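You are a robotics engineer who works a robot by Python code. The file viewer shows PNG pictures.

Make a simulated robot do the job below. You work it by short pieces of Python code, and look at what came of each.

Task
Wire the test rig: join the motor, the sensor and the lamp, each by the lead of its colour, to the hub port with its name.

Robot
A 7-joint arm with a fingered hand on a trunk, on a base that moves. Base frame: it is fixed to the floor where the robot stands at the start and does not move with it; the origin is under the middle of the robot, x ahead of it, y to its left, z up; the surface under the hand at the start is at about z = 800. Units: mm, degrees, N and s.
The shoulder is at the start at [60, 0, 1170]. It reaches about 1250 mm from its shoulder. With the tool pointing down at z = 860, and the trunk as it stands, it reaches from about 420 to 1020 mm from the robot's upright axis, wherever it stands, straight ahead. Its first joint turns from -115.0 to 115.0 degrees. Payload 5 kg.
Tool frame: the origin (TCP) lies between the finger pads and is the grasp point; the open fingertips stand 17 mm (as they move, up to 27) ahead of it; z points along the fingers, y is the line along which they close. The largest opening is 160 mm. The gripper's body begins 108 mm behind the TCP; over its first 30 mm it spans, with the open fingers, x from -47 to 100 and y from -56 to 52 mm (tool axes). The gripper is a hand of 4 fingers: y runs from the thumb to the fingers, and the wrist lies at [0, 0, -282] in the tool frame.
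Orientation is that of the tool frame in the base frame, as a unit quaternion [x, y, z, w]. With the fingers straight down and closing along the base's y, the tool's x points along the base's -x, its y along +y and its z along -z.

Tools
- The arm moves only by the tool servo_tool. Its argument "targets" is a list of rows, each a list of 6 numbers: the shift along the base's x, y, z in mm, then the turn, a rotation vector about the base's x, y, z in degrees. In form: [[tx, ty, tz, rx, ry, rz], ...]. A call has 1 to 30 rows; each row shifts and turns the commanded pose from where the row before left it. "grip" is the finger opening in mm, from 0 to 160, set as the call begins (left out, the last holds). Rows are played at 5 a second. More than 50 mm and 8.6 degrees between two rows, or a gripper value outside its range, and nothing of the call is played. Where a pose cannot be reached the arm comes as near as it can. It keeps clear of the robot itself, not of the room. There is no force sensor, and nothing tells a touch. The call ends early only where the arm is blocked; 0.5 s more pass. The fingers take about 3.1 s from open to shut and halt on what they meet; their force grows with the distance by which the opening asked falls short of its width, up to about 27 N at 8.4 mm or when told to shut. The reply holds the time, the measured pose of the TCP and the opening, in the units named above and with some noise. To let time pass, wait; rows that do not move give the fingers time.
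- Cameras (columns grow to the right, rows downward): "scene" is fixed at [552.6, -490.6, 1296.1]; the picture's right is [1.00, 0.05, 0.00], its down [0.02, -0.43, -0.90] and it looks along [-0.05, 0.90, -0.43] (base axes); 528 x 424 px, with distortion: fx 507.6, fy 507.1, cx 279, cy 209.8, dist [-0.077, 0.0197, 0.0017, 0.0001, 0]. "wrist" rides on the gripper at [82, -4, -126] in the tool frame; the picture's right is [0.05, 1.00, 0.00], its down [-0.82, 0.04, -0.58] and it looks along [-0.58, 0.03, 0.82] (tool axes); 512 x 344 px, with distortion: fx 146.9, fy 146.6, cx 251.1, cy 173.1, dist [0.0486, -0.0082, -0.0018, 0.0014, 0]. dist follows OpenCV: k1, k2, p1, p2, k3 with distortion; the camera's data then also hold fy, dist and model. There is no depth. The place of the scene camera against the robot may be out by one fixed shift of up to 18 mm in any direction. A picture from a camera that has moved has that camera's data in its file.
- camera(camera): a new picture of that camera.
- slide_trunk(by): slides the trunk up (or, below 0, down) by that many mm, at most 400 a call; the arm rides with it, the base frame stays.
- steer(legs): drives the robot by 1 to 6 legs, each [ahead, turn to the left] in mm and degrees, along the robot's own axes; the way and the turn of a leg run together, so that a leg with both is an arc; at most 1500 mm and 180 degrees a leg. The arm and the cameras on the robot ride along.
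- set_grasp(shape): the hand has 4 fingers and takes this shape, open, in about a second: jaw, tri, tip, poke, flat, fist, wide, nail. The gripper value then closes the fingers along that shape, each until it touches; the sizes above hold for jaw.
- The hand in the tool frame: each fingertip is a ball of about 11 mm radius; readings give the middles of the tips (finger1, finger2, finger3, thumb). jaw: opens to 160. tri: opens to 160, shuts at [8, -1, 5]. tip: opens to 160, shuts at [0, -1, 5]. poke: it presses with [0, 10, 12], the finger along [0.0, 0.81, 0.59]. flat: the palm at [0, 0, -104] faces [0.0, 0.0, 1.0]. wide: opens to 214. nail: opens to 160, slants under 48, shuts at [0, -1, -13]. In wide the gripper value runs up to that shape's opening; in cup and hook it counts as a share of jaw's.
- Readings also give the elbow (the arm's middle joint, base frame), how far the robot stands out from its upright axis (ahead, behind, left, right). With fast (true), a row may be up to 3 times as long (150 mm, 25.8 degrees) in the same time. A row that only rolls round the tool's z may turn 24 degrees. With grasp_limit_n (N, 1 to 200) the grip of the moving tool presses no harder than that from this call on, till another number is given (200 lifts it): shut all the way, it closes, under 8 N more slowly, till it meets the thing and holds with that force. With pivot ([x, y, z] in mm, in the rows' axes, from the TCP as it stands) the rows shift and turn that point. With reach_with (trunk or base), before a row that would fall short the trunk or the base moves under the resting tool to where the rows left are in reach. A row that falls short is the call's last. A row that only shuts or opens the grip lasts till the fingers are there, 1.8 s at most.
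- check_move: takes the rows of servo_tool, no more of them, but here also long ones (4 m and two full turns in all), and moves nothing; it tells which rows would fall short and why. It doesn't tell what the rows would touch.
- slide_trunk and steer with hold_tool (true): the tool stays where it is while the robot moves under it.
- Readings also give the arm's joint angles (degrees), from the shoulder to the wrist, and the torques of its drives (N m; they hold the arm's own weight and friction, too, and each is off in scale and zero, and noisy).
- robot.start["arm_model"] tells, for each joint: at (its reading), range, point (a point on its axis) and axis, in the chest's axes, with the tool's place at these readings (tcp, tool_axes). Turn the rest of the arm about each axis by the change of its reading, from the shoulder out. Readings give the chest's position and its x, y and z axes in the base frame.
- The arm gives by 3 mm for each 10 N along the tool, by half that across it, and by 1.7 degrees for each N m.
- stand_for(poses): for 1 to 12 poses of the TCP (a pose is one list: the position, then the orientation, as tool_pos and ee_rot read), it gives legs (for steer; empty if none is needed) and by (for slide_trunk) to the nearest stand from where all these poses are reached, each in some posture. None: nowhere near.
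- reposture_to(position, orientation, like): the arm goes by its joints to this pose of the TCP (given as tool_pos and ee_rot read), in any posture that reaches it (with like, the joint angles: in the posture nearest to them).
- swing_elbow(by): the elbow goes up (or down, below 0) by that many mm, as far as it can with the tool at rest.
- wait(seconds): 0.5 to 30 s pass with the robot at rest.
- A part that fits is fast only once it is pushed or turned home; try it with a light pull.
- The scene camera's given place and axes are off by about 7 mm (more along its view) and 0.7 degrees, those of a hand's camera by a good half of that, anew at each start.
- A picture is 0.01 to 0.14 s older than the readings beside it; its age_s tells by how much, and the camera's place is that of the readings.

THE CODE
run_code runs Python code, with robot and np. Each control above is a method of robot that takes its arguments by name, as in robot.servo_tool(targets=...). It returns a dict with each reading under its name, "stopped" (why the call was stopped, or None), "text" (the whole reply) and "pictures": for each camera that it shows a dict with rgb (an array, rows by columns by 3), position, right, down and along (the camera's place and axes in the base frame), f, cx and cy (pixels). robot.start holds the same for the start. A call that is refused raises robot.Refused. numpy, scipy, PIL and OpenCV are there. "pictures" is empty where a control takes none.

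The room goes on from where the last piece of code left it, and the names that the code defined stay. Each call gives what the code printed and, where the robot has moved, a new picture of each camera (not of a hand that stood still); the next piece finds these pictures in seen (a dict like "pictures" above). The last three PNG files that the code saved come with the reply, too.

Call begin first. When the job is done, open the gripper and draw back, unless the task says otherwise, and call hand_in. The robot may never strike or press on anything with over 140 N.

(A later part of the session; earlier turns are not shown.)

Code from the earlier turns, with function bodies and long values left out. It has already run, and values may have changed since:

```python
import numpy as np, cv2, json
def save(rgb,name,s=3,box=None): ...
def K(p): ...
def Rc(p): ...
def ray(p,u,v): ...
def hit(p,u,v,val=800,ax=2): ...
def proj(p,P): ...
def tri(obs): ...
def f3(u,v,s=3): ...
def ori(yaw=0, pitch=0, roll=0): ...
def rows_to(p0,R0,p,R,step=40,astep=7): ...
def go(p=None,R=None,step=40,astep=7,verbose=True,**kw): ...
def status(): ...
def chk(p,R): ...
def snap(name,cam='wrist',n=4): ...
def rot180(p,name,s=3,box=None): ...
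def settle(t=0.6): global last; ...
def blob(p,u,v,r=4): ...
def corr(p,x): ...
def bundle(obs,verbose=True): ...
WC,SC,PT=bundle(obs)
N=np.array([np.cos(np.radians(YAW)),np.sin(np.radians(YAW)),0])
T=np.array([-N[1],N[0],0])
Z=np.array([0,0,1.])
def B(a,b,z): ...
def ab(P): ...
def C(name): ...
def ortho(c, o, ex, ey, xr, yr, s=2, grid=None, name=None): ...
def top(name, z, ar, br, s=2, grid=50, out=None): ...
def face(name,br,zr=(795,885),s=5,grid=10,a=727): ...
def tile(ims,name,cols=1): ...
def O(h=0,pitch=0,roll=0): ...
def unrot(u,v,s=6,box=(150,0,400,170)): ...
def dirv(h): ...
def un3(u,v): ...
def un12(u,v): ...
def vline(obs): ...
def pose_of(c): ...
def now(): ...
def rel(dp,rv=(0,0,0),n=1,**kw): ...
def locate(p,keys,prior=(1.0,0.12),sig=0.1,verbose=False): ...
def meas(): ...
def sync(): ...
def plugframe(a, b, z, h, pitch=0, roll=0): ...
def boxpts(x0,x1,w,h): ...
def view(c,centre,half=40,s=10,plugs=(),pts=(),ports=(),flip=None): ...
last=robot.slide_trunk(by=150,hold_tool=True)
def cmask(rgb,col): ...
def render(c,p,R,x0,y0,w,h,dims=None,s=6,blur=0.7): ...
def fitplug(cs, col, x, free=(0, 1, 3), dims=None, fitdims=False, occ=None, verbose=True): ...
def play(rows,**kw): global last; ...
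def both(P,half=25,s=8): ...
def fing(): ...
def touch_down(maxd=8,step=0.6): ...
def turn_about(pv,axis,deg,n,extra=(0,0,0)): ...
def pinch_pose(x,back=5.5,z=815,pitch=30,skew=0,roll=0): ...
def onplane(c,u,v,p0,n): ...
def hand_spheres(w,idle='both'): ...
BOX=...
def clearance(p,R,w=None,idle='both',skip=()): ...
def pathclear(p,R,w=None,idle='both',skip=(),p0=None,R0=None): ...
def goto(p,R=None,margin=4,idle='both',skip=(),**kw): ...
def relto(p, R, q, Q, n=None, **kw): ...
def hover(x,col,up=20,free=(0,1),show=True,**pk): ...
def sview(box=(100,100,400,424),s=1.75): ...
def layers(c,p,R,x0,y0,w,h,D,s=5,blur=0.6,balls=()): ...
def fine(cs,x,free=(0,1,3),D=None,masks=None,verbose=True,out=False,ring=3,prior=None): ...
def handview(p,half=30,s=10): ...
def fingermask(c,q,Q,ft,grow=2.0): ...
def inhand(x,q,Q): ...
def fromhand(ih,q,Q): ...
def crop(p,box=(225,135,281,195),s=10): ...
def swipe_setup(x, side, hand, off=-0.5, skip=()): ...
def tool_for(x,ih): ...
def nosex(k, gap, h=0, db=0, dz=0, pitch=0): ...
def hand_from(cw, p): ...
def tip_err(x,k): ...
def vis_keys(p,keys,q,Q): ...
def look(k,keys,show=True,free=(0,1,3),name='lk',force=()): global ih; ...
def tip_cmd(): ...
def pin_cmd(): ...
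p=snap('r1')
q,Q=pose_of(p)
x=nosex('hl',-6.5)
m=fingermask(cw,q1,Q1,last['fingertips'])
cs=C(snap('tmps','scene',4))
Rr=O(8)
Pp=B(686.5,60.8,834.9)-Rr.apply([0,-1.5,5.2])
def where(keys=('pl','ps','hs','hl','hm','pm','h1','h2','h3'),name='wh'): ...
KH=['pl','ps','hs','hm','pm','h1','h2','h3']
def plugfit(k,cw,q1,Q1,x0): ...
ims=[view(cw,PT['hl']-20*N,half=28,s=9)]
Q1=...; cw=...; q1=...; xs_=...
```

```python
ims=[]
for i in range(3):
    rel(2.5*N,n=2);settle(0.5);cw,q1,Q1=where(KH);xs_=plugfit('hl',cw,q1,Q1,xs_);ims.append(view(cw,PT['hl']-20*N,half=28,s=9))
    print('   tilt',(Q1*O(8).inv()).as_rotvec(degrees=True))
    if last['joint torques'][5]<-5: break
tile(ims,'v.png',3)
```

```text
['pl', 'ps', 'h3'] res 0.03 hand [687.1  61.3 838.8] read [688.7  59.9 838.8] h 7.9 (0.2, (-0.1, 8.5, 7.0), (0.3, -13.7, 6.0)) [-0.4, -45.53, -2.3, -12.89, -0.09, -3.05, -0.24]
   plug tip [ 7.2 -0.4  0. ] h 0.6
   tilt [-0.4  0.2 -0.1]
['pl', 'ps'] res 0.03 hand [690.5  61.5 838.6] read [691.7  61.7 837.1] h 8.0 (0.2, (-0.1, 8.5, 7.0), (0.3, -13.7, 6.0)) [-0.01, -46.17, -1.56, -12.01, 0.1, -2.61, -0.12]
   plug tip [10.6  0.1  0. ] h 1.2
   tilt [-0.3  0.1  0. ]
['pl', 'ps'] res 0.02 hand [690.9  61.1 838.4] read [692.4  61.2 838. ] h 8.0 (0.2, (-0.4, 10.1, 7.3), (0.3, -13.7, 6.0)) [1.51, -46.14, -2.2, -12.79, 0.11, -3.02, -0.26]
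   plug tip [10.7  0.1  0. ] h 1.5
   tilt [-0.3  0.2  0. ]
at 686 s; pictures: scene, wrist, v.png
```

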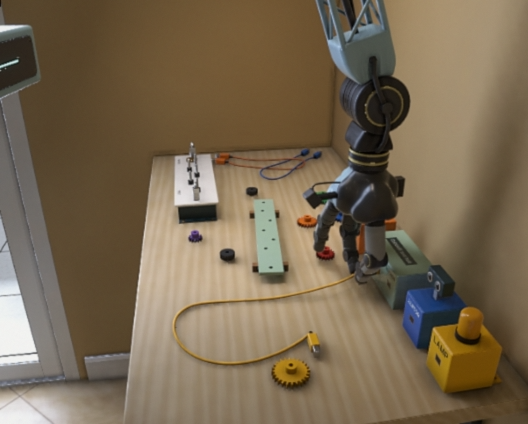

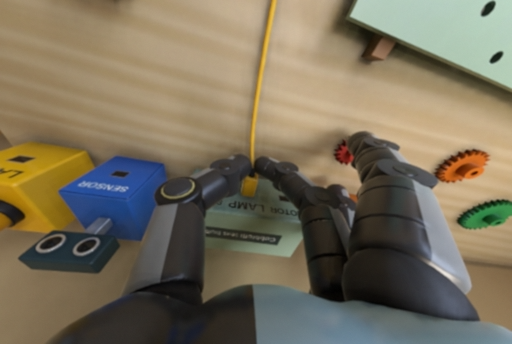

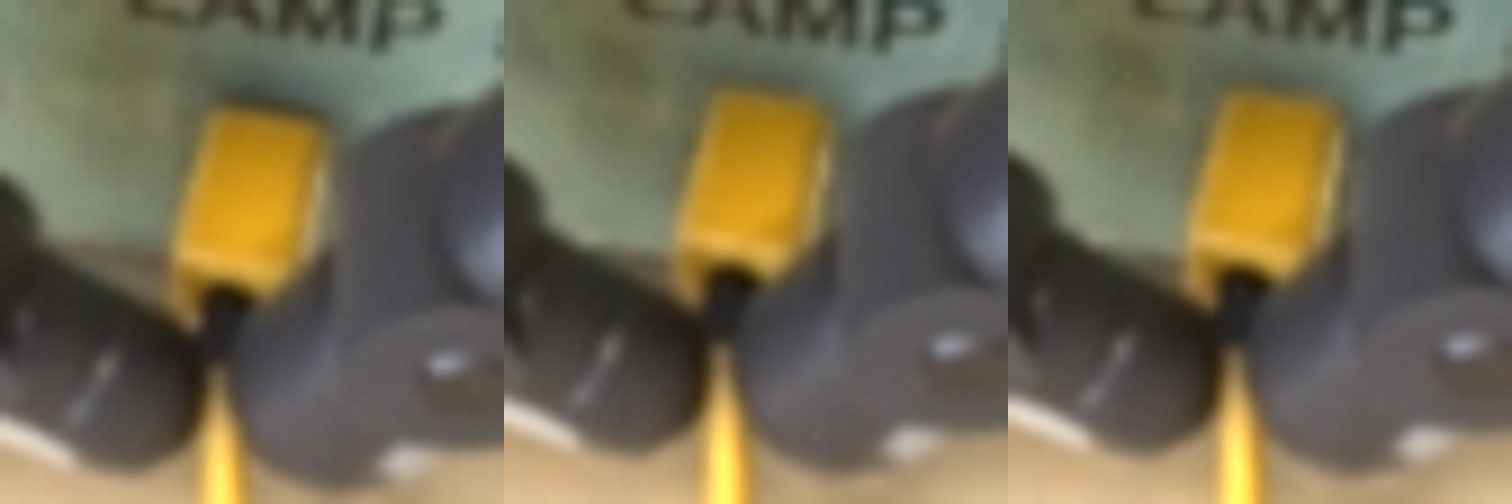

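```python
ims=[]
for i in range(3):
    rel(2.5*N,n=2);settle(0.5);cw,q1,Q1=where(KH);xs_=plugfit('hl',cw,q1,Q1,xs_);ims.append(view(cw,PT['hl']-20*N,half=28,s=9))
    if last['joint torques'][5]<-5: break
tile(ims,'v.png',3)
```

```text
['pl', 'ps'] res 0.03 hand [691.6  61.5 838. ] read [692.1  60.2 837.6] h 7.9 (0.2, (-0.1, 9.3, 7.6), (0.3, -13.7, 6.0)) [0.72, -48.73, -1.58, -16.86, 0.16, -4.47, -0.19]
   plug tip [10.7 -0.1  0. ] h 0.9
['pl', 'ps'] res 0.03 hand [691.7  61.8 837.8] read [692.2  60.9 837.3] h 7.9 (0.2, (-0.1, 10.3, 6.6), (0.3, -13.7, 6.0)) [-0.56, -51.84, -2.54, -20.55, -0.08, -5.71, -0.24]
   plug tip [10.6  0.   0. ] h 0.6
at 688 s; pictures: scene, wrist, v.png
```

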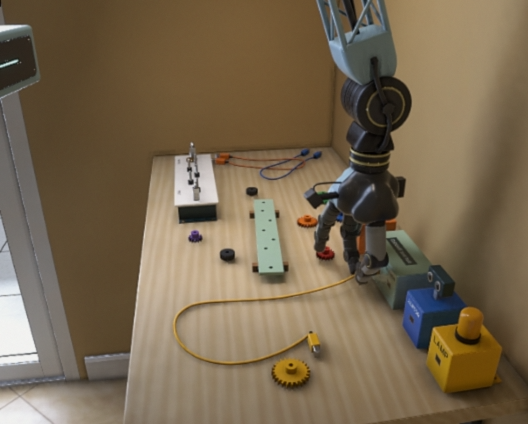

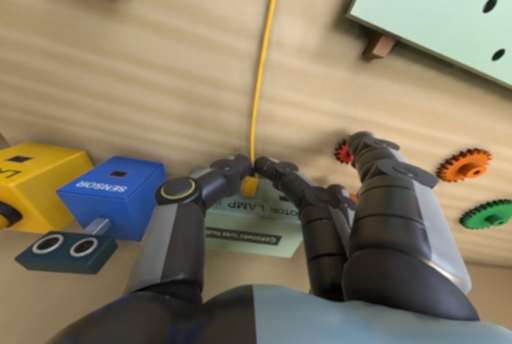

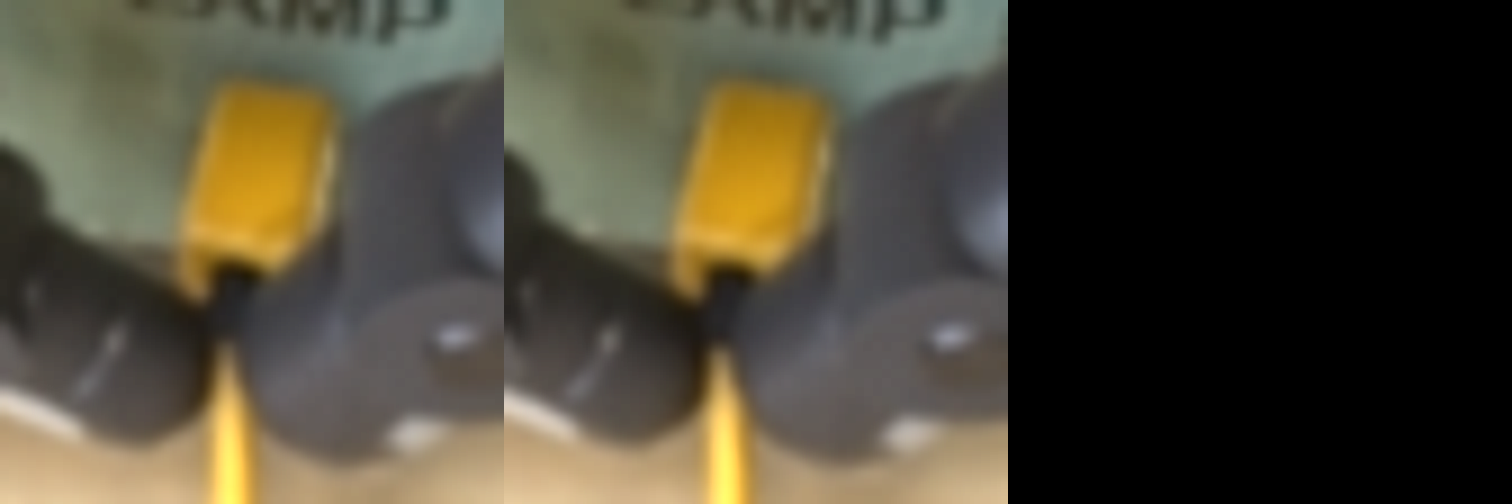

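```python
rel(-9*N,n=3);settle(0.5);cw,q1,Q1=where(KH);xs_=plugfit('hl',cw,q1,Q1,xs_)
for i in range(3):
    rel(-1.7*N,n=1);settle(0.5);cw,q1,Q1=where(KH);xs_=plugfit('hl',cw,q1,Q1,xs_)
    if last['joint torques'][5]>0.8: break
rel(1.5*N);rel([0,0,0],grip=28);settle(0.8)
rel(-8*N+6*Z,n=2);rel(-12*N+50*Z,n=4);settle(0.5)
cw,q1,Q1=where(KH);xs_=plugfit('hl',cw,q1,Q1,xs_)
cs=C(snap('tmps','scene',4))
tile([view(cw,PT['hl']-12*N,half=28,s=9),view(cs,PT['hl']-12*N,half=20,s=12,plugs=[plugframe(*xs_)],ports=['hl']),view(cs,PT['hl']-12*N,half=20,s=12)],'v.png',3)
```

```text
STOPPED/SHORT None [ 7.4 -1.6  0.2]
['pl', 'ps'] res 0.02 hand [690.7  61.7 838. ] read [692.   62.  836.8] h 8.0 (0.2, (-0.1, 8.8, 6.8), (0.3, -13.7, 6.0)) [-0.51, -44.54, -0.67, -8.29, 0.04, -1.17, -0.35]
   plug tip [11.  -0.4  0. ] h -0.0
['pl', 'ps', 'h3'] res 0.03 hand [689.5  62.8 839.1] read [690.1  62.2 838.6] h 8.1 (0.2, (-0.1, 8.8, 6.8), (0.3, -13.7, 6.0)) [-2.57, -42.92, 0.63, -5.88, 0.15, -0.11, -0.17]
   plug tip [10.7  0.3  0. ] h -0.1
['pl', 'ps'] res 0.02 hand [689.6  62.1 838.7] read [690.   62.  837.6] h 8.0 (0.2, (-0.1, 8.8, 6.8), (0.3, -13.7, 6.0)) [0.12, -40.78, -0.66, -3.8, 0.18, 0.63, -0.13]
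   plug tip [11.1 -0.5  0. ] h -0.9
['pl', 'ps', 'h2', 'h3'] res 0.03 hand [687.4  62.5 839.8] read [688.2  62.3 839.1] h 8.1 (0.2, (-0.1, 8.8, 6.8), (0.3, -13.7, 6.0)) [-0.5, -40.12, -0.83, -1.89, -0.16, 1.25, -0.04]
   plug tip [11.  -0.1  0. ] h -1.3
['pl', 'ps', 'h1', 'h2', 'h3'] res 0.21 hand [667.7  63.3 895.9] read [668.7  62.8 895.2] h 8.1 (29.0, (-0.3, 24.6, 7.3), (-0.1, -26.9, 3.4)) [-0.7, -38.87, -0.49, -7.22, 0.01, 0.13, -0.1]
   plug tip [12.  -1.6  0. ] h -3.2
at 698 s; pictures: scene, wrist, v.png
```

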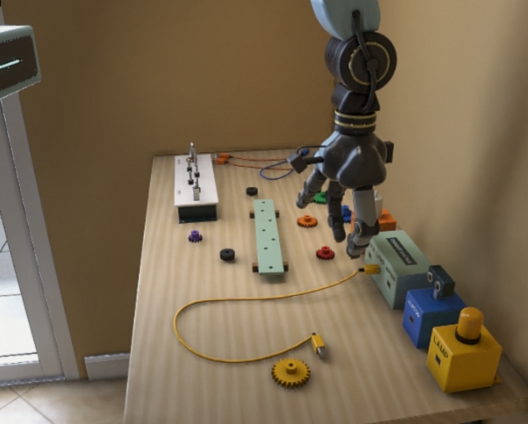

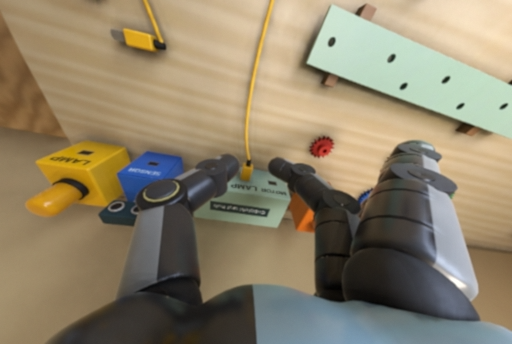

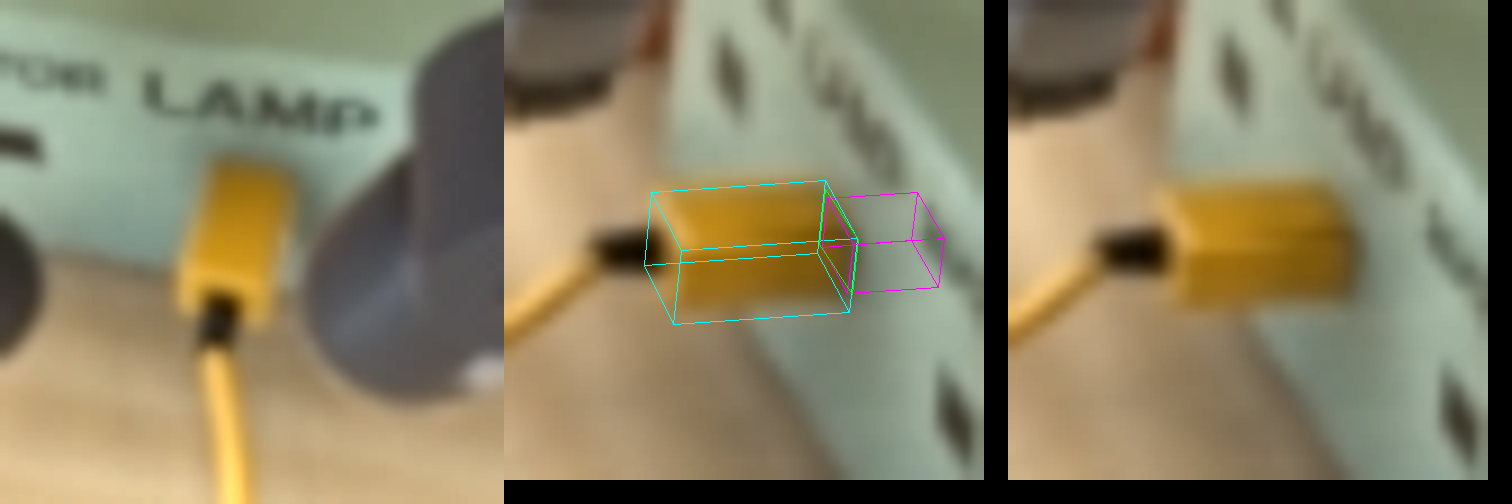

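```python
BOX['p_hl']=(692,727,53,69,842)
xA=np.array([592,-68,808.8,-85,0,90.])
cs=C(snap('tmps','scene',4));cw=C(snap('tmp'))
x1=fitplug([cw,cs],'yellow',xA,free=(0,1,3));x2=fine([cw,cs],x1,free=(0,1,3,5))
tile([view(cw,B(*x2[:3]),half=35,s=8,plugs=[plugframe(*x2)]),view(cs,B(*x2[:3]),half=35,s=8,plugs=[plugframe(*x2)])],'v.png',2)
```

```text
fit [591.  -71.7 808.8 -88.2   0.   90.   25.   15.   12. ] cost 19.33
fine [591.4 -71.6 808.8 -88.5   0.   95.9  25.   15.   12.   12.5  12.    8.    9.5] cost/px 0.43
at 698 s; pictures: v.png
```

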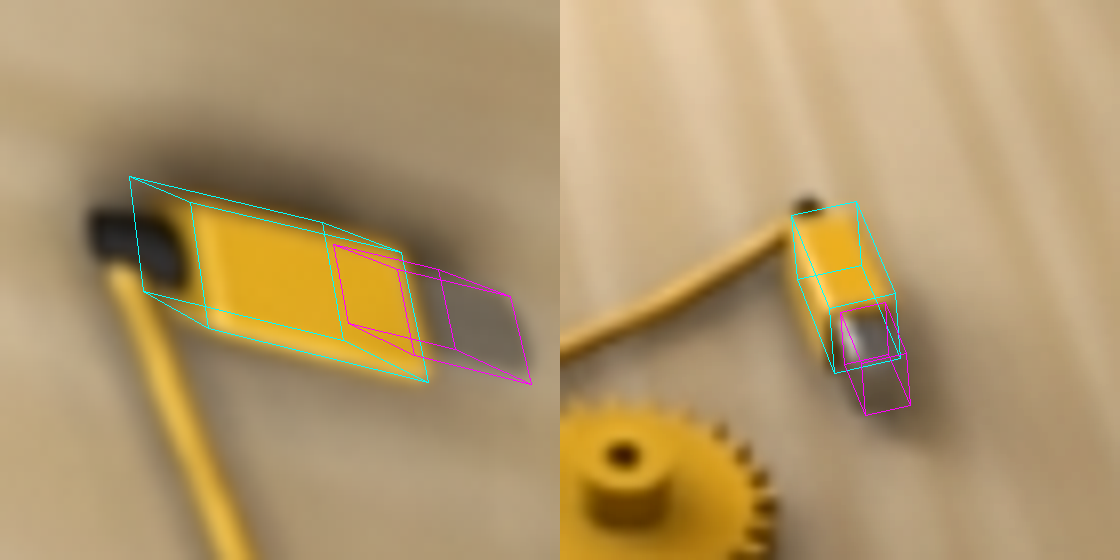

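```python
xA=x2.copy();xA[5]=90
for roll in (0,12,-12):
    for sk in (0,):
        P,R=pinch_pose(xA,back=1,z=816.5,pitch=0,skew=sk,roll=roll)
        print(roll,sk,ab(P),[ab(P+R.apply(v)).round(0) for v in ([30,125,-15],[-30,125,-15],[0,-26,4],[0,25,6])],clearance(P,R,w=28)[:4])
P,R=pinch_pose(xA,back=1,z=815,pitch=0,skew=-165)
print(clearance(P,R,w=28)[:4])
```

```text
0 0 [591.9 -70.5 821.5] [array([716., -37., 836.]), array([718., -97., 836.]), array([566., -71., 818.]), array([617., -70., 816.])] [(-2.1, 'sensor', 'idleO'), (3.5, 'table', 'thumb'), (10.1, 'ygear', 'thumb'), (18.9, 'shead', 'idleO')]
12 0 [590.8 -70.6 821.5] [array([709., -37., 862.]), array([711., -97., 862.]), array([566., -71., 812.]), array([617., -70., 821.])] [(-1.8, 'table', 'thumb'), (4.8, 'sensor', 'idleO'), (7.3, 'ygear', 'thumb'), (23.8, 'hub', 'idleO')]
-12 0 [592.9 -70.5 821.3] [array([717., -37., 810.]), array([719., -97., 810.]), array([567., -71., 823.]), array([616., -70., 810.])] [(-15.4, 'table', 'idleI'), (-3.5, 'sensor', 'idleO'), (12.8, 'ygear', 'thumb'), (17.5, 'shead', 'idleO')]
[(-4.5, 'ygear', 'idleI'), (2.0, 'table', 'thumb'), (61.9, 'sensor', 'thumb'), (74.7, 'hub', 'thumb')]
at 698 s; pictures: none, as the robot has not moved
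```

```python
_hs_tip=hand_spheres
def hand_spheres(w,idle='both'):
    if last['shape']!='jaw': return _hs_tip(w,idle)
    S=[s for s in _hs_tip(w,'none')]
    for s in list(S):
        if s[0]=='finger':
            for x in(-30,30): S.append(('finger%+d'%x,s[1]+[x,0,0],s[2]))
    return S
goto(B(600,-50,960),O(-40),it=0,idle='out')
last=robot.set_grasp(shape='jaw');print(last['shape'],last['fingertips'])
rel([0,0,0],grip=30,grasp_limit_n=200);settle(1.0);print(last['fingertips'])
P,R=pinch_pose(xA,back=-2,z=814.5,pitch=0,skew=0);print(clearance(P,R)[:4])
goto(P+60*Z,R,it=0);goto(P+20*Z,R,it=0);settle(0.5)
p=snap('t1');c=C(p);q,Q=pose_of(p);m=fingermask(c,q,Q,last['fingertips'])
x2=fine([c],xA,masks=[m])
tile([view(c,B(*x2[:3]),half=35,s=8,plugs=[plugframe(*x2)]),view(C(snap('tmps','scene',2)),B(*x2[:3]),half=35,s=8,plugs=[plugframe(*x2)])],'v.png',2)
```

```text
at [600.9 -51.7 962.1] err [ 0.9 -1.7  2.1] [ 0.2 -0.   0.2] w 29.0 q [-18.9, 41.9, -11.7, 121.0, 24.9, 19.2, -76.8] t 699.6
jaw [[30.1, 89.4, 8.7], [-0.1, 86.1, 9.1], [-30.2, 91.7, 6.0], [-0.6, -89.8, 4.8]]
[[29.7, 25.1, 6.3], [0.5, 26.0, 6.4], [-30.3, 24.6, 6.3], [-0.4, -27.9, 3.5]]
[(1.5, 'table', 'thumb'), (6.5, 'ygear', 'thumb'), (68.1, 'sensor', 'finger-30'), (73.0, 'lamp', 'finger-30')]
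at [591.1 -73.1 877.6] err [-0.9  0.5 -1.9] [ 0.1 -0.1 -0.4] w 30.0 q [-18.2, 51.7, -13.3, 119.4, 47.7, 14.2, -51.1] t 706.5
at [593.1 -73.1 840.9] err [1.2 0.5 1.4] [-0.1  0.2  0.1] w 30.0 q [-15.8, 55.7, -10.5, 117.1, 48.0, 11.7, -52.2] t 707.3
fine [588.  -70.2 808.8 -90.4   0.   90.   25.   15.   12.   12.5  12.    8.    9.5] cost/px 0.44
at 708 s; pictures: scene, wrist, v.png
```

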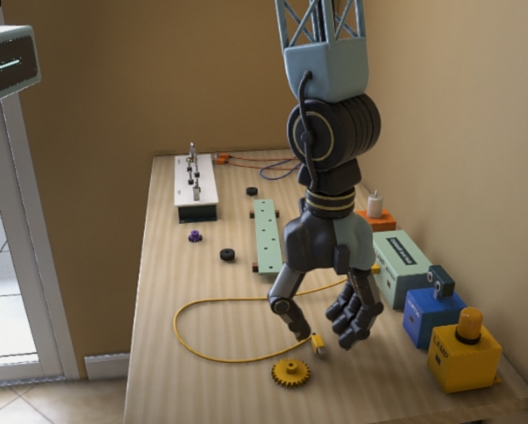

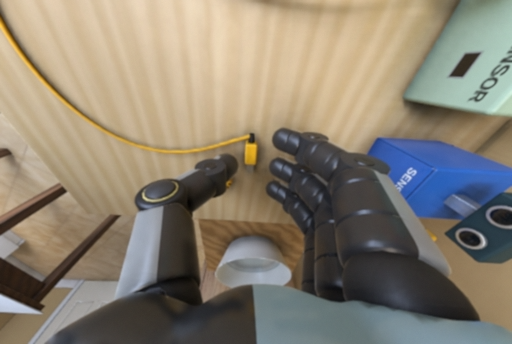

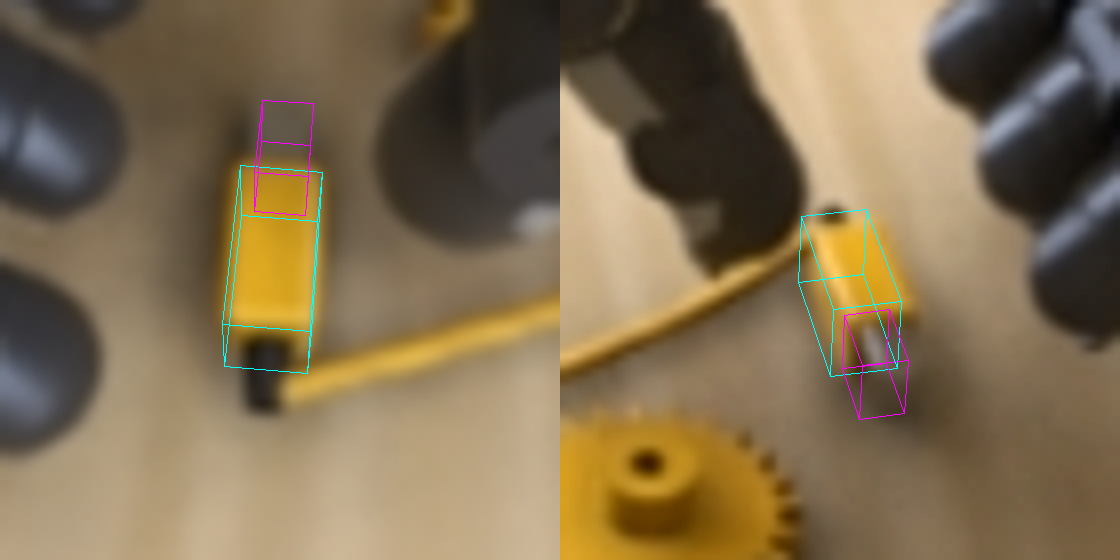

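```python
def zrest(roll): 
    r=np.radians(roll);return 801.3+7.5*abs(np.sin(r))+6*abs(np.cos(r))
def rollfit(x,cams,masks,rolls=(90,60,120,30,150,0)):
    best=[]
    import io,contextlib
    for r in rolls:
        y=np.array(x,float);y[5]=r;y[2]=zrest(r)
        f=io.StringIO()
        with contextlib.redirect_stdout(f): y=fine(cams,y,free=(0,1,3,5),masks=masks)
        best.append((float(f.getvalue().split()[-1]),y.round(1).tolist()))
    best.sort();[print(b) for b in best[:4]];return np.array(best[0][1])
cs=C(snap('tmps','scene',4))
y=rollfit(x2,[c,cs],[m,None])
im1=view(cs,B(*y[:3]),half=20,s=12)
settle(5)
cs2=C(snap('tmps2','scene',4));im2=view(cs2,B(*y[:3]),half=20,s=12)
tile([im1,im2,view(cs2,B(*y[:3]),half=20,s=12,plugs=[plugframe(*y)])],'v.png',3)
```

```text
(0.47, [588.1, -70.3, 808.8, -90.2, 0.0, 89.1])
(0.49, [588.7, -69.2, 810.8, -88.4, 0.0, 96.5])
(0.53, [588.0, -69.3, 810.8, -90.2, 0.0, 88.5])
(0.57, [589.9, -70.1, 810.2, -86.7, 0.0, 23.6])
at 713 s; pictures: scene, wrist, v.png
```

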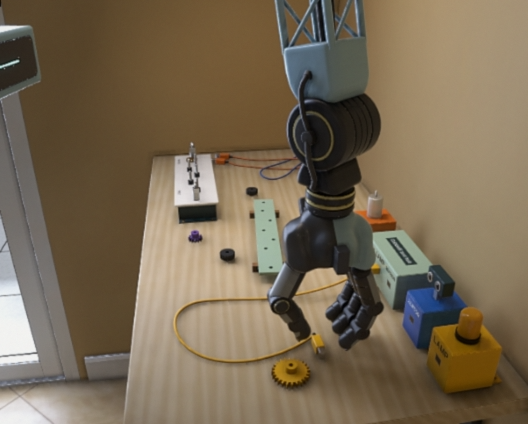

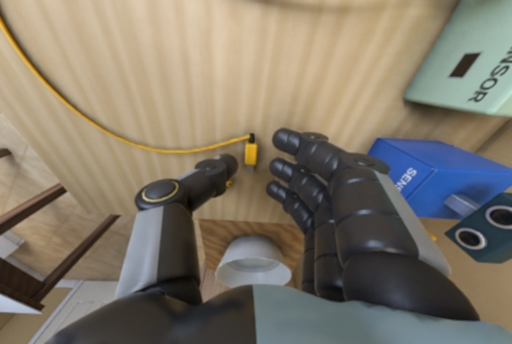

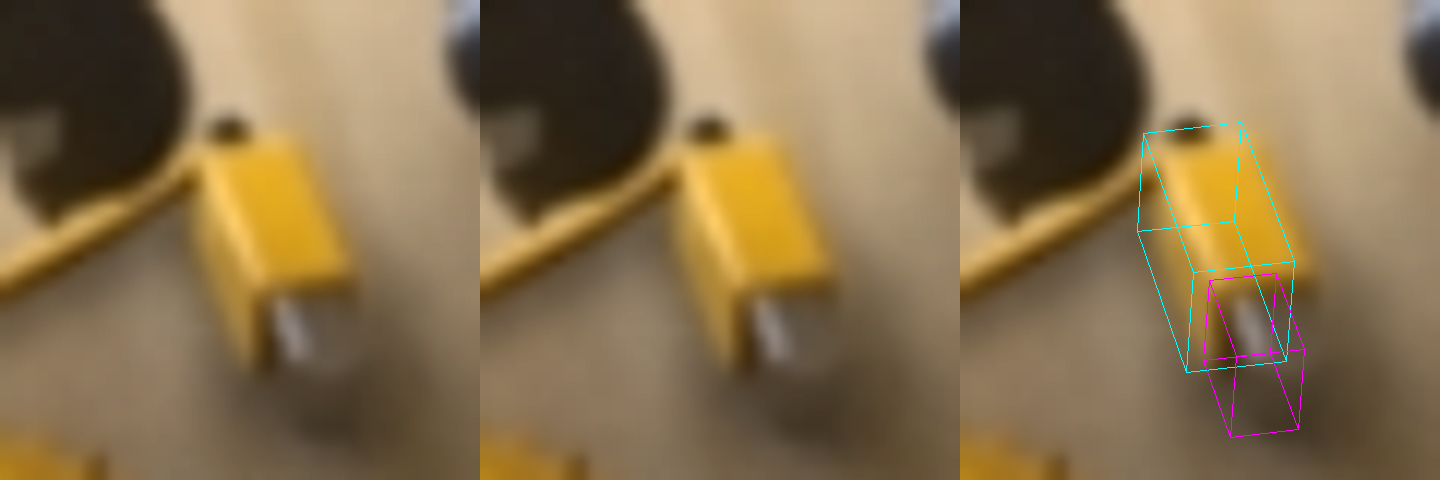

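```python
P,R=pinch_pose(x2,back=-1,z=815,pitch=0,skew=1);print(ab(P-q),clearance(P,R)[:3])
relto(P+2*Z,R,q,Q);settle(0.5)
p=snap('t2');c=C(p);q,Q=pose_of(p);m=fingermask(c,q,Q,last['fingertips']);x3=fine([c],x2,masks=[m]);print(inhand(x3,q,Q)[0],ab(q))
touch_down(5,0.8)
rel([0,0,0.5],grip=0,grasp_limit_n=15);settle(1.2);print(last['fingertips'])
rel([0,0,20],n=4);settle(0.5);print(last['fingertips'])
tile(both(ab(q)[0]*N+ab(q)[1]*T+828*Z,half=35,s=8),'v.png',2)
```

```text
[ -3.7   2.8 -20.6] [(2.0, 'table', 'thumb'), (8.3, 'ygear', 'thumb'), (72.0, 'sensor', 'finger-30')]
fine [589.6 -71.8 808.8 -90.3   0.   90.   25.   15.   12.   12.5  12.    8.    9.5] cost/px 0.45
[-0.4  1.  13.4] [588.5 -71.4 822.2]
   [588.9 -71.3 821.5] (30.0, (0.5, 26.0, 6.4), (-0.4, -27.9, 3.5)) [-2.5, 0.05, -0.03, -0.22]
   [588.9 -71.3 821.5] (30.0, (0.5, 26.0, 6.4), (-0.4, -27.9, 3.5)) [-2.05, 0.16, -0.13, 0.0]
   [588.8 -71.4 821.1] (30.1, (0.5, 26.0, 6.4), (-0.4, -27.9, 3.5)) [-2.46, -0.07, 0.25, 0.06]
[[29.5, -1.0, 3.0], [-1.0, 13.8, 7.4], [-29.4, -0.8, 5.0], [-0.7, -19.0, 3.1]]
[[29.9, -2.6, 2.9], [-0.2, 9.9, 6.3], [-29.9, -2.2, 4.1], [0.0, -15.4, 1.0]]
at 721 s; pictures: scene, wrist, v.png
```

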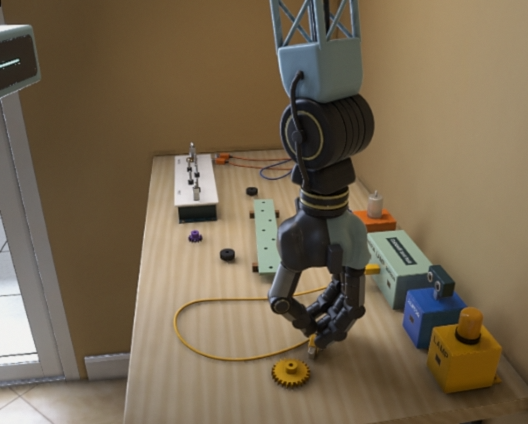

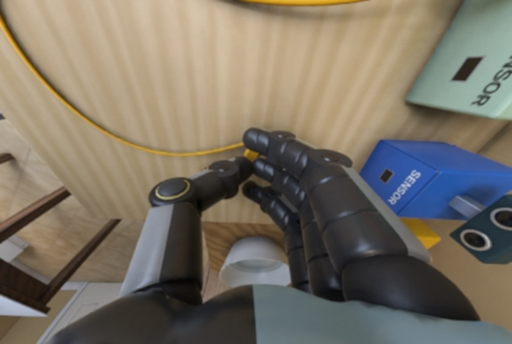

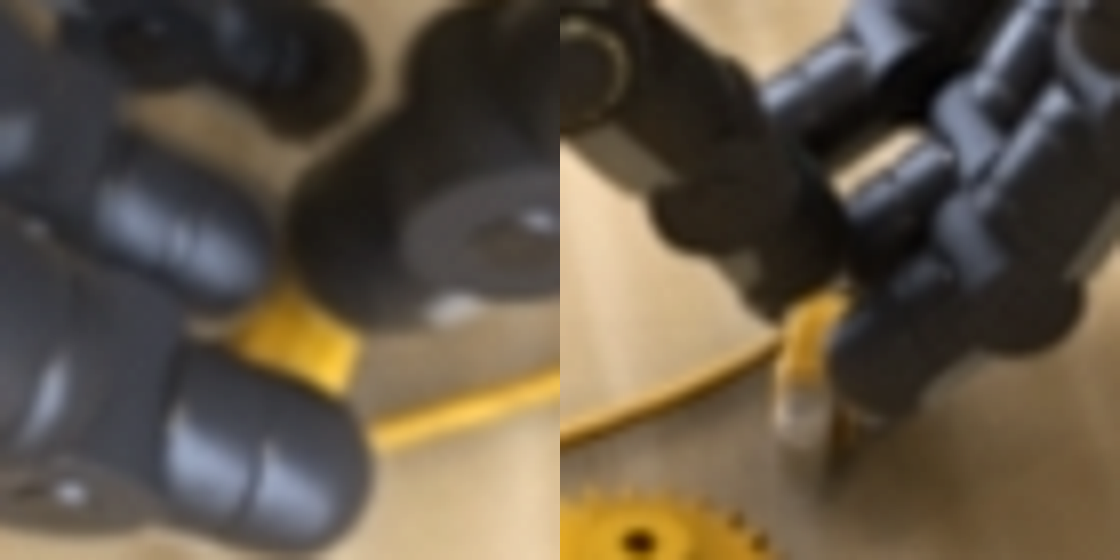

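```python
rel([0,0,15],n=2);rel([0,0,0],grip=50);settle(0.8)
p=snap('t1');c=C(p);q,Q=pose_of(p);m=fingermask(c,q,Q,last['fingertips']);cs=C(snap('tmps','scene',4))
y=x3.copy();y[3]=-110;y[0]-=3
y=fitplug([c],'yellow',y);y=rollfit(y,[c],[m],rolls=(90,0,45,135))
tile([view(c,B(*y[:3]),half=30,s=9,plugs=[plugframe(*y)]),view(cs,B(*y[:3]),half=30,s=9)],'v.png',2)
```

```text
fit [ 584.5  -70.8  808.8 -111.9    0.    90.    25.    15.    12. ] cost 5.69
(0.31, [584.1, -71.0, 808.8, -116.2, 0.0, 94.3])
(0.35, [584.9, -70.5, 810.8, -114.0, 0.0, 108.8])
(0.38, [585.4, -71.1, 810.8, -112.3, 0.0, 30.1])
(0.45, [583.6, -72.0, 807.3, -117.2, 0.0, 7.5])
at 724 s; pictures: scene, wrist, v.png
```

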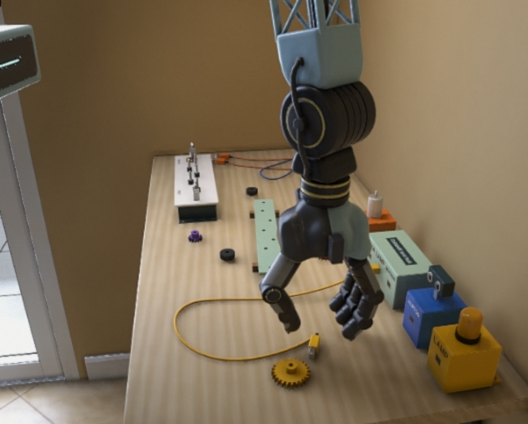

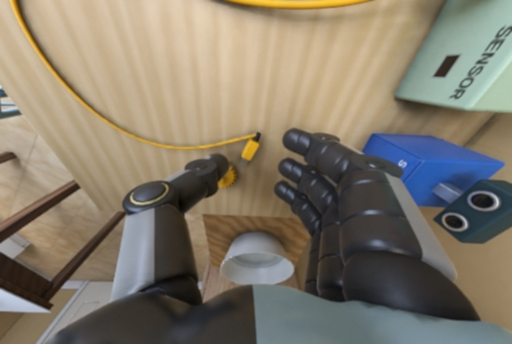

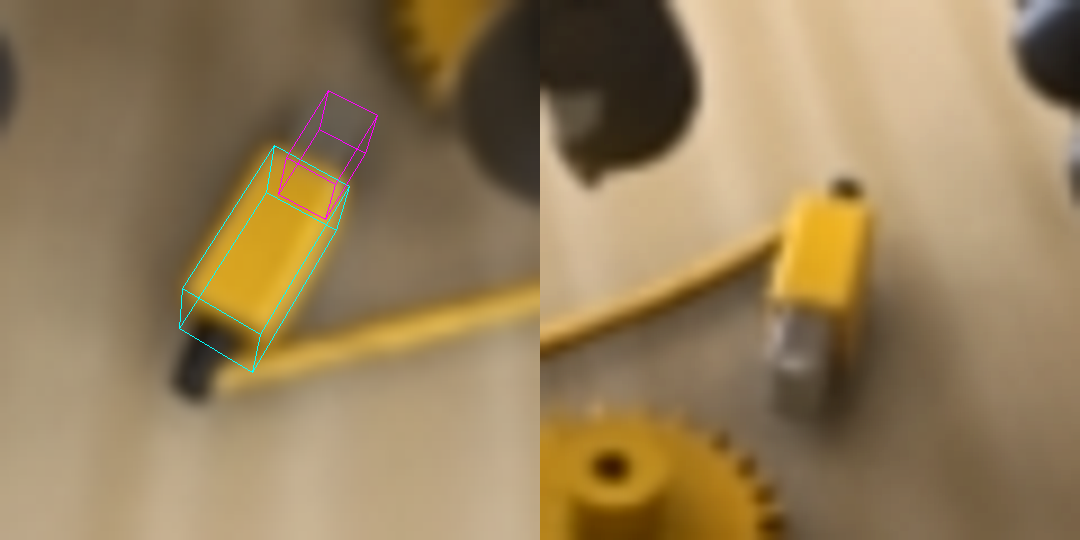

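```python
xA=y.copy();xA[5]=90;xA[2]=808.8
goto(B(585,-70,965),O(-115),it=0)
last=robot.set_grasp(shape='tip');rel([0,0,0],grip=25,grasp_limit_n=200);settle(1.0);print(last['fingertips'])
P,R=pinch_pose(xA,back=-7,z=815.5,pitch=0,skew=-3);print(clearance(P,R)[:4])
goto(P+70*Z,R,it=0,idle='out');goto(P+20*Z,R,it=0,idle='out');settle(0.5)
p=snap('t1');c=C(p);q,Q=pose_of(p);m=fingermask(c,q,Q,last['fingertips'])
x2=fine([c],xA,masks=[m])
P,R=pinch_pose(x2,back=-7,z=815.5,pitch=0,skew=-3);print(ab(P-q),clearance(P,R)[:3],ab(P+R.apply(last['fingertips'][3])))
tile([top('t1',803.5,(520,620),(-125,-25),s=6,grid=10),view(C(snap('tmps','scene',2)),B(*x2[:3]),half=35,s=8,plugs=[plugframe(*x2)])],'v.png',2)
```

```text
at [584.6 -71.2 962.6] err [-0.4 -1.2 -2.4] [ 0.2  0.2 -0.3] w 49.3 q [-30.3, 44.6, -27.8, 122.8, 51.5, 25.0, -26.8] t 725.0
[[29.8, 124.9, -14.9], [-0.6, 22.7, 5.7], [-30.0, 124.6, -14.6], [-0.6, -25.0, 4.0]]
[(2.5, 'table', 'thumb'), (13.1, 'sensor', 'idleO'), (15.5, 'ygear', 'thumb'), (17.2, 'lamp', 'idleO')]
at [580.3 -74.7 892.4] err [-1.1  2.8  1.9] [-0.5  0.1  0.2] w 25.4 q [-25.1, 51.2, -21.2, 121.3, 59.9, 18.5, -31.2] t 731.1
at [583.3 -77.7 841.2] err [ 1.9 -0.2  0.7] [-0.   0.1  0.2] w 25.4 q [-19.3, 56.1, -14.9, 118.4, 62.9, 13.9, -35.4] t 732.0
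fine [ 585.2  -69.8  808.8 -117.7    0.    90.    25.    15.    12.    12.5   12.     8.     9.5] cost/px 0.70
[ -1.7   0.3 -19.9] [(2.5, 'table', 'thumb'), (14.1, 'sensor', 'idleO'), (16.0, 'lamp', 'idleO')] [560.5 -64.  816.5]
at 733 s; pictures: scene, wrist, v.png
```

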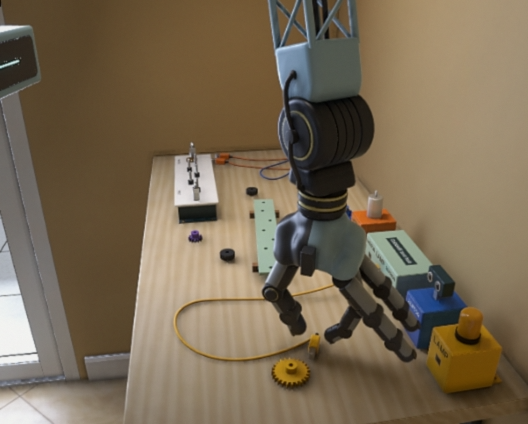

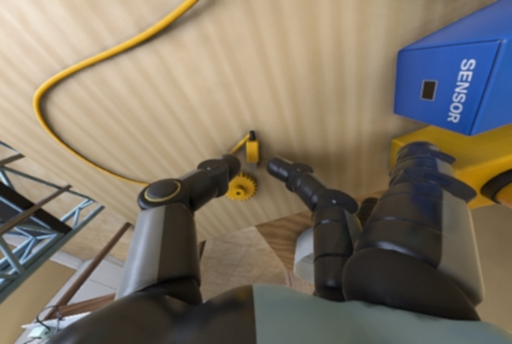

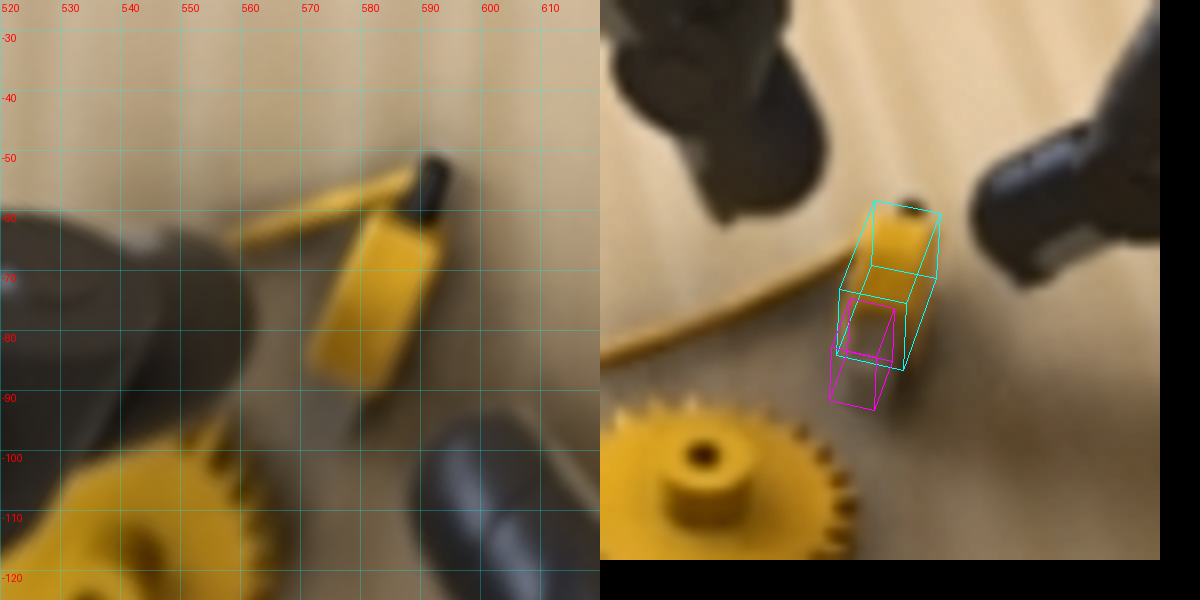

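```python
x2[3]=-113;x2[0]=585;x2[1]=-70.3
P,R=pinch_pose(x2,back=-8.5,z=816,pitch=0,skew=5);print(ab(P-q),clearance(P,R)[:3],ab(P+R.apply(last['fingertips'][3])))
relto(P+3*Z,R,q,Q);settle(0.5)
p=snap('t2');c=C(p);q,Q=pose_of(p);m=fingermask(c,q,Q,last['fingertips']);x3=fine([c],x2,masks=[m]);print(inhand(x3,q,Q)[0],ab(q))
touch_down(5,0.8)
tile(both(B(*x3[:3]),half=30,s=9),'v.png',2)
```

```text
[ -1.9  -1.7 -19.4] [(3.0, 'table', 'thumb'), (5.2, 'sensor', 'idleO'), (10.1, 'ygear', 'thumb')] [558.2 -71.1 817. ]
fine [ 585.7  -70.5  808.8 -115.5    0.    90.    25.    15.    12.    12.5   12.     8.     9.5] cost/px 0.58
[10.2  0.7 15.3] [581.7 -79.8 824.1]
   [580.1 -80.  823.2] (25.4, (-0.6, 22.7, 5.7), (-0.6, -25.0, 4.0)) [-2.51, 0.03, -0.13, -0.18]
   [580.2 -79.8 823.4] (25.4, (-0.6, 22.7, 5.7), (-0.6, -25.0, 4.0)) [-3.47, -0.01, -0.05, -0.13]
   [580.1 -80.6 822. ] (25.4, (-0.6, 22.7, 5.7), (-0.6, -25.0, 4.0)) [-1.73, -0.09, 0.04, -0.12]
   [580.2 -80.5 821.7] (25.4, (-0.6, 22.7, 5.7), (-0.6, -25.0, 4.0)) [-3.11, 0.14, -0.22, 0.0]
   [580.1 -80.2 821.3] (25.6, (-0.6, 22.7, 5.7), (-0.6, -25.0, 4.0)) [-3.27, -0.27, -0.34, -0.32]
at 736 s; pictures: scene, wrist, v.png
```

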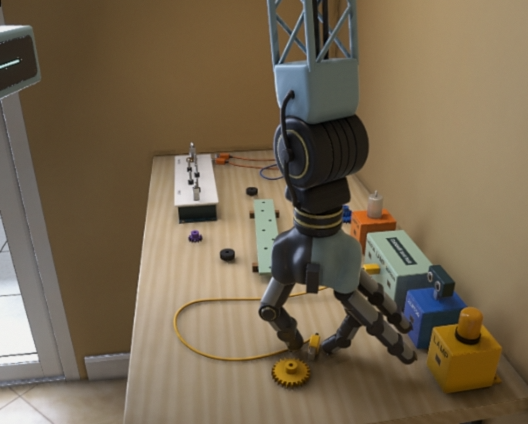

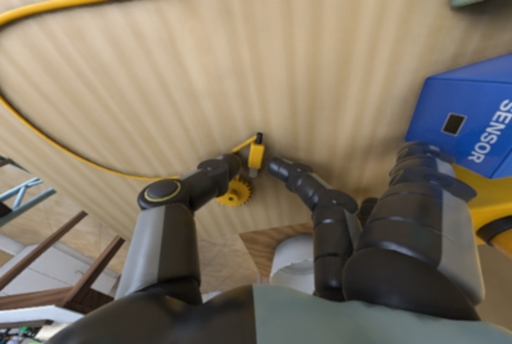

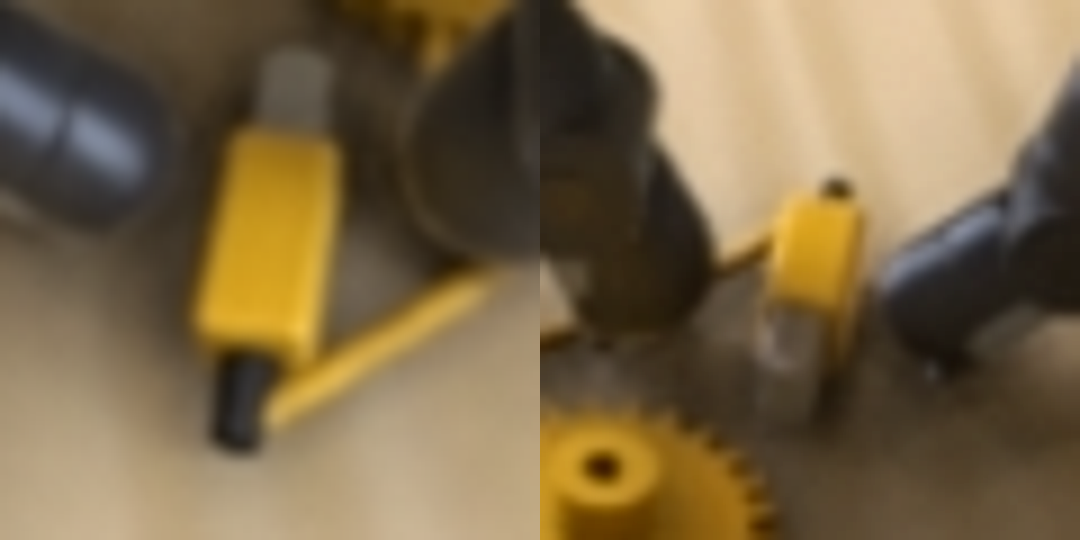

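```python
rel(-3.8*dirv(-113)-0.5*Z,n=2)
rel([0,0,0],grip=0,grasp_limit_n=10);settle(1.4);print(fing())
rel([0,0,4],n=2);rel([0,0,16],n=3);settle(0.5);print(fing())
p=snap('g1');c=C(p);q,Q=pose_of(p);m=fingermask(c,q,Q,last['fingertips'])
x=x3.copy();x[2]=q[2]-12;x=fine([c],x,masks=[m]);ih=inhand(x,q,Q);print(ih[0])
tile(both(B(*x[:3]),half=30,s=9),'v.png',2)
```

```text
(9.1, (-0.2, 12.7, 6.3), (0.8, -18.5, 5.2))
(8.4, (0.9, 13.7, 5.5), (-0.4, -18.0, 4.3))
fine [ 585.4  -67.3  827.8 -125.4    0.    90.    25.    15.    12.    12.5   12.     8.     9.5] cost/px 0.66
[10.4  1.3 12. ]
at 743 s; pictures: scene, wrist, v.png
```

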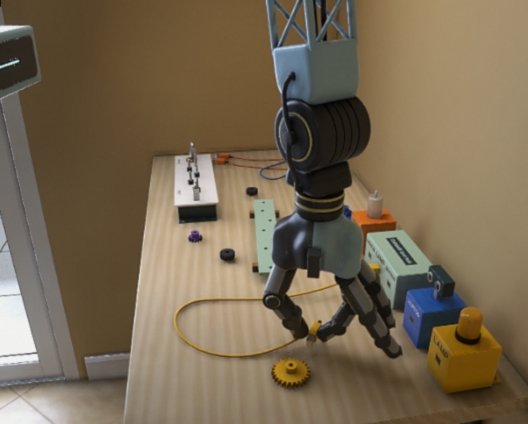

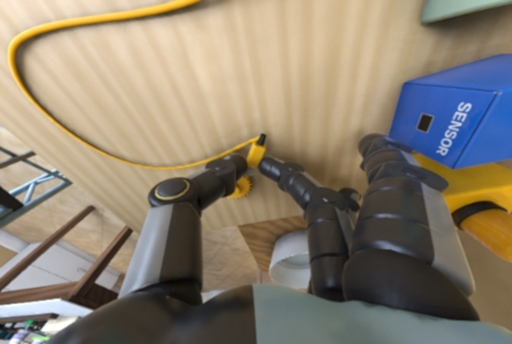

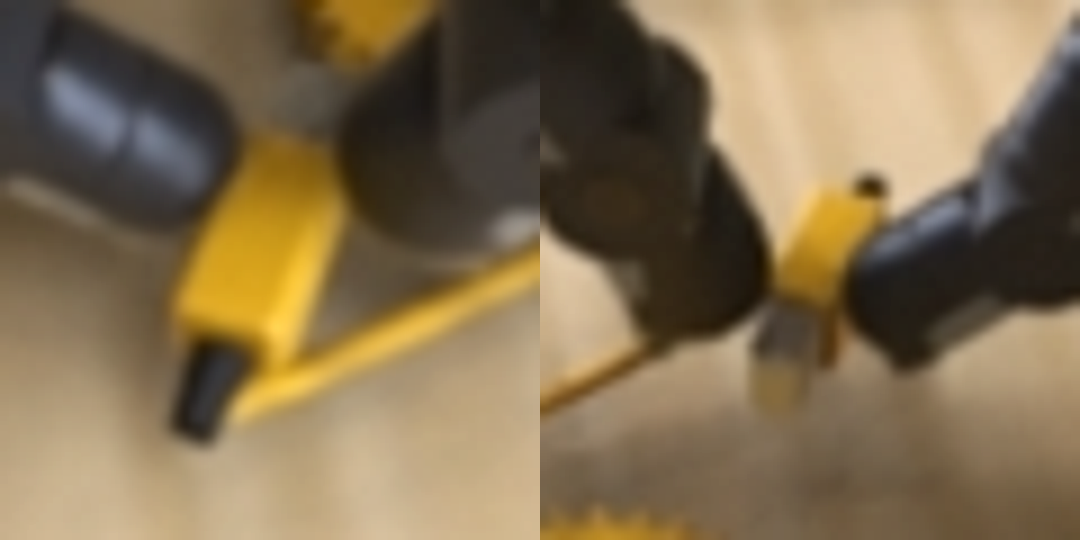

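```python
rel([0,0,-5])
goto(B(595,-65,836),O(-60),it=0,idle='in',step=10,astep=5)
goto(B(645,-68,836),O(12),it=0,idle='in',step=10,astep=5);settle(0.5)
p=snap('g2');c=C(p);q,Q=pose_of(p);m=fingermask(c,q,Q,last['fingertips']);print(fing())
x=fromhand(ih,q,Q);print(x);x=fine([c],x,masks=[m],free=(0,1,3,5))
tile(both(B(*x[:3]),half=30,s=9),'v.png',2)
```

```text
at [596.  -64.7 836.1] err [1.  0.3 0.1] [-0.1 -0.   0.1] w 8.6 q [-13.5, 55.8, -6.7, 116.9, 36.3, 9.2, -69.4] t 745.6
at [644.  -68.3 836.2] err [-1.  -0.3  0.2] [-0.1  0.6 -0.2] w 9.2 q [-8.5, 57.1, -1.0, 109.6, 3.8, 13.9, -110.7] t 749.2
(8.5, (0.9, 13.7, 5.5), (-0.4, -18.0, 4.3))
[632.7 -69.8 824.2  -5.   -0.5  89.9]
fine [632.6 -70.  824.2   1.6  -0.5  87.6  25.   15.   12.   12.5  12.    8.    9.5] cost/px 0.43
at 750 s; pictures: scene, wrist, v.png
```

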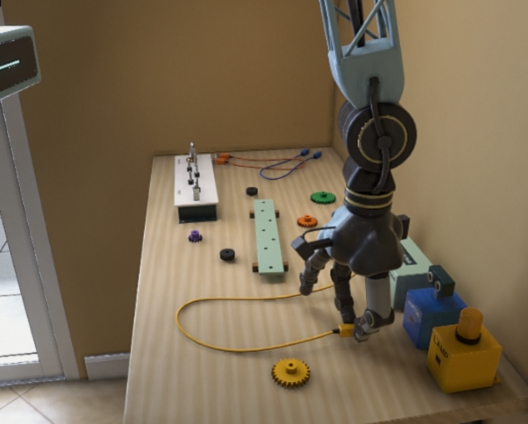

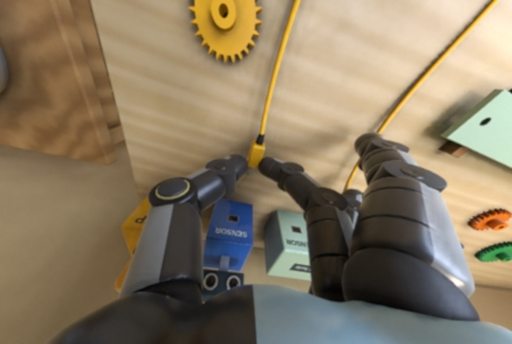

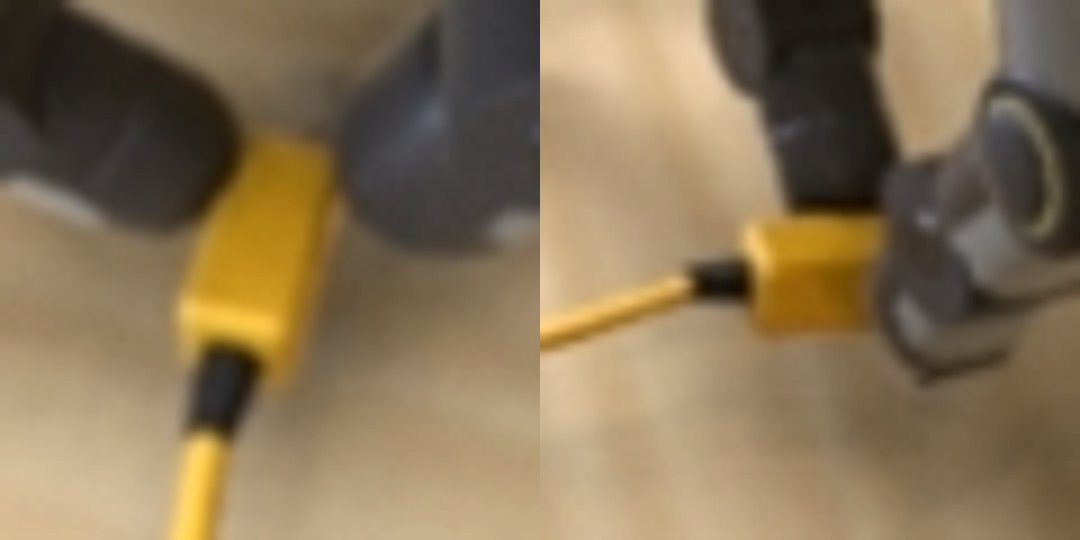

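```python
rel([0,0,-14.5],n=4);rel([0,0,0],grip=28);settle(0.6)
rel([0,0,30],n=3);settle(0.5)
p=snap('t1');c=C(p);q,Q=pose_of(p);m=fingermask(c,q,Q,last['fingertips']);cs=C(snap('tmps','scene',4))
x[2]=808.8;x[4]=0
y=rollfit(x,[c],[m],rolls=(90,0))
tile([view(c,B(*y[:3]),half=30,s=9,plugs=[plugframe(*y)]),view(cs,B(*y[:3]),half=30,s=9,plugs=[plugframe(*y)])],'v.png',2)
```

```text
(0.26, [632.2, -69.8, 808.8, 4.2, 0.0, 86.4])
(0.35, [633.1, -69.6, 807.3, 4.9, 0.0, -13.0])
at 754 s; pictures: scene, wrist, v.png
```

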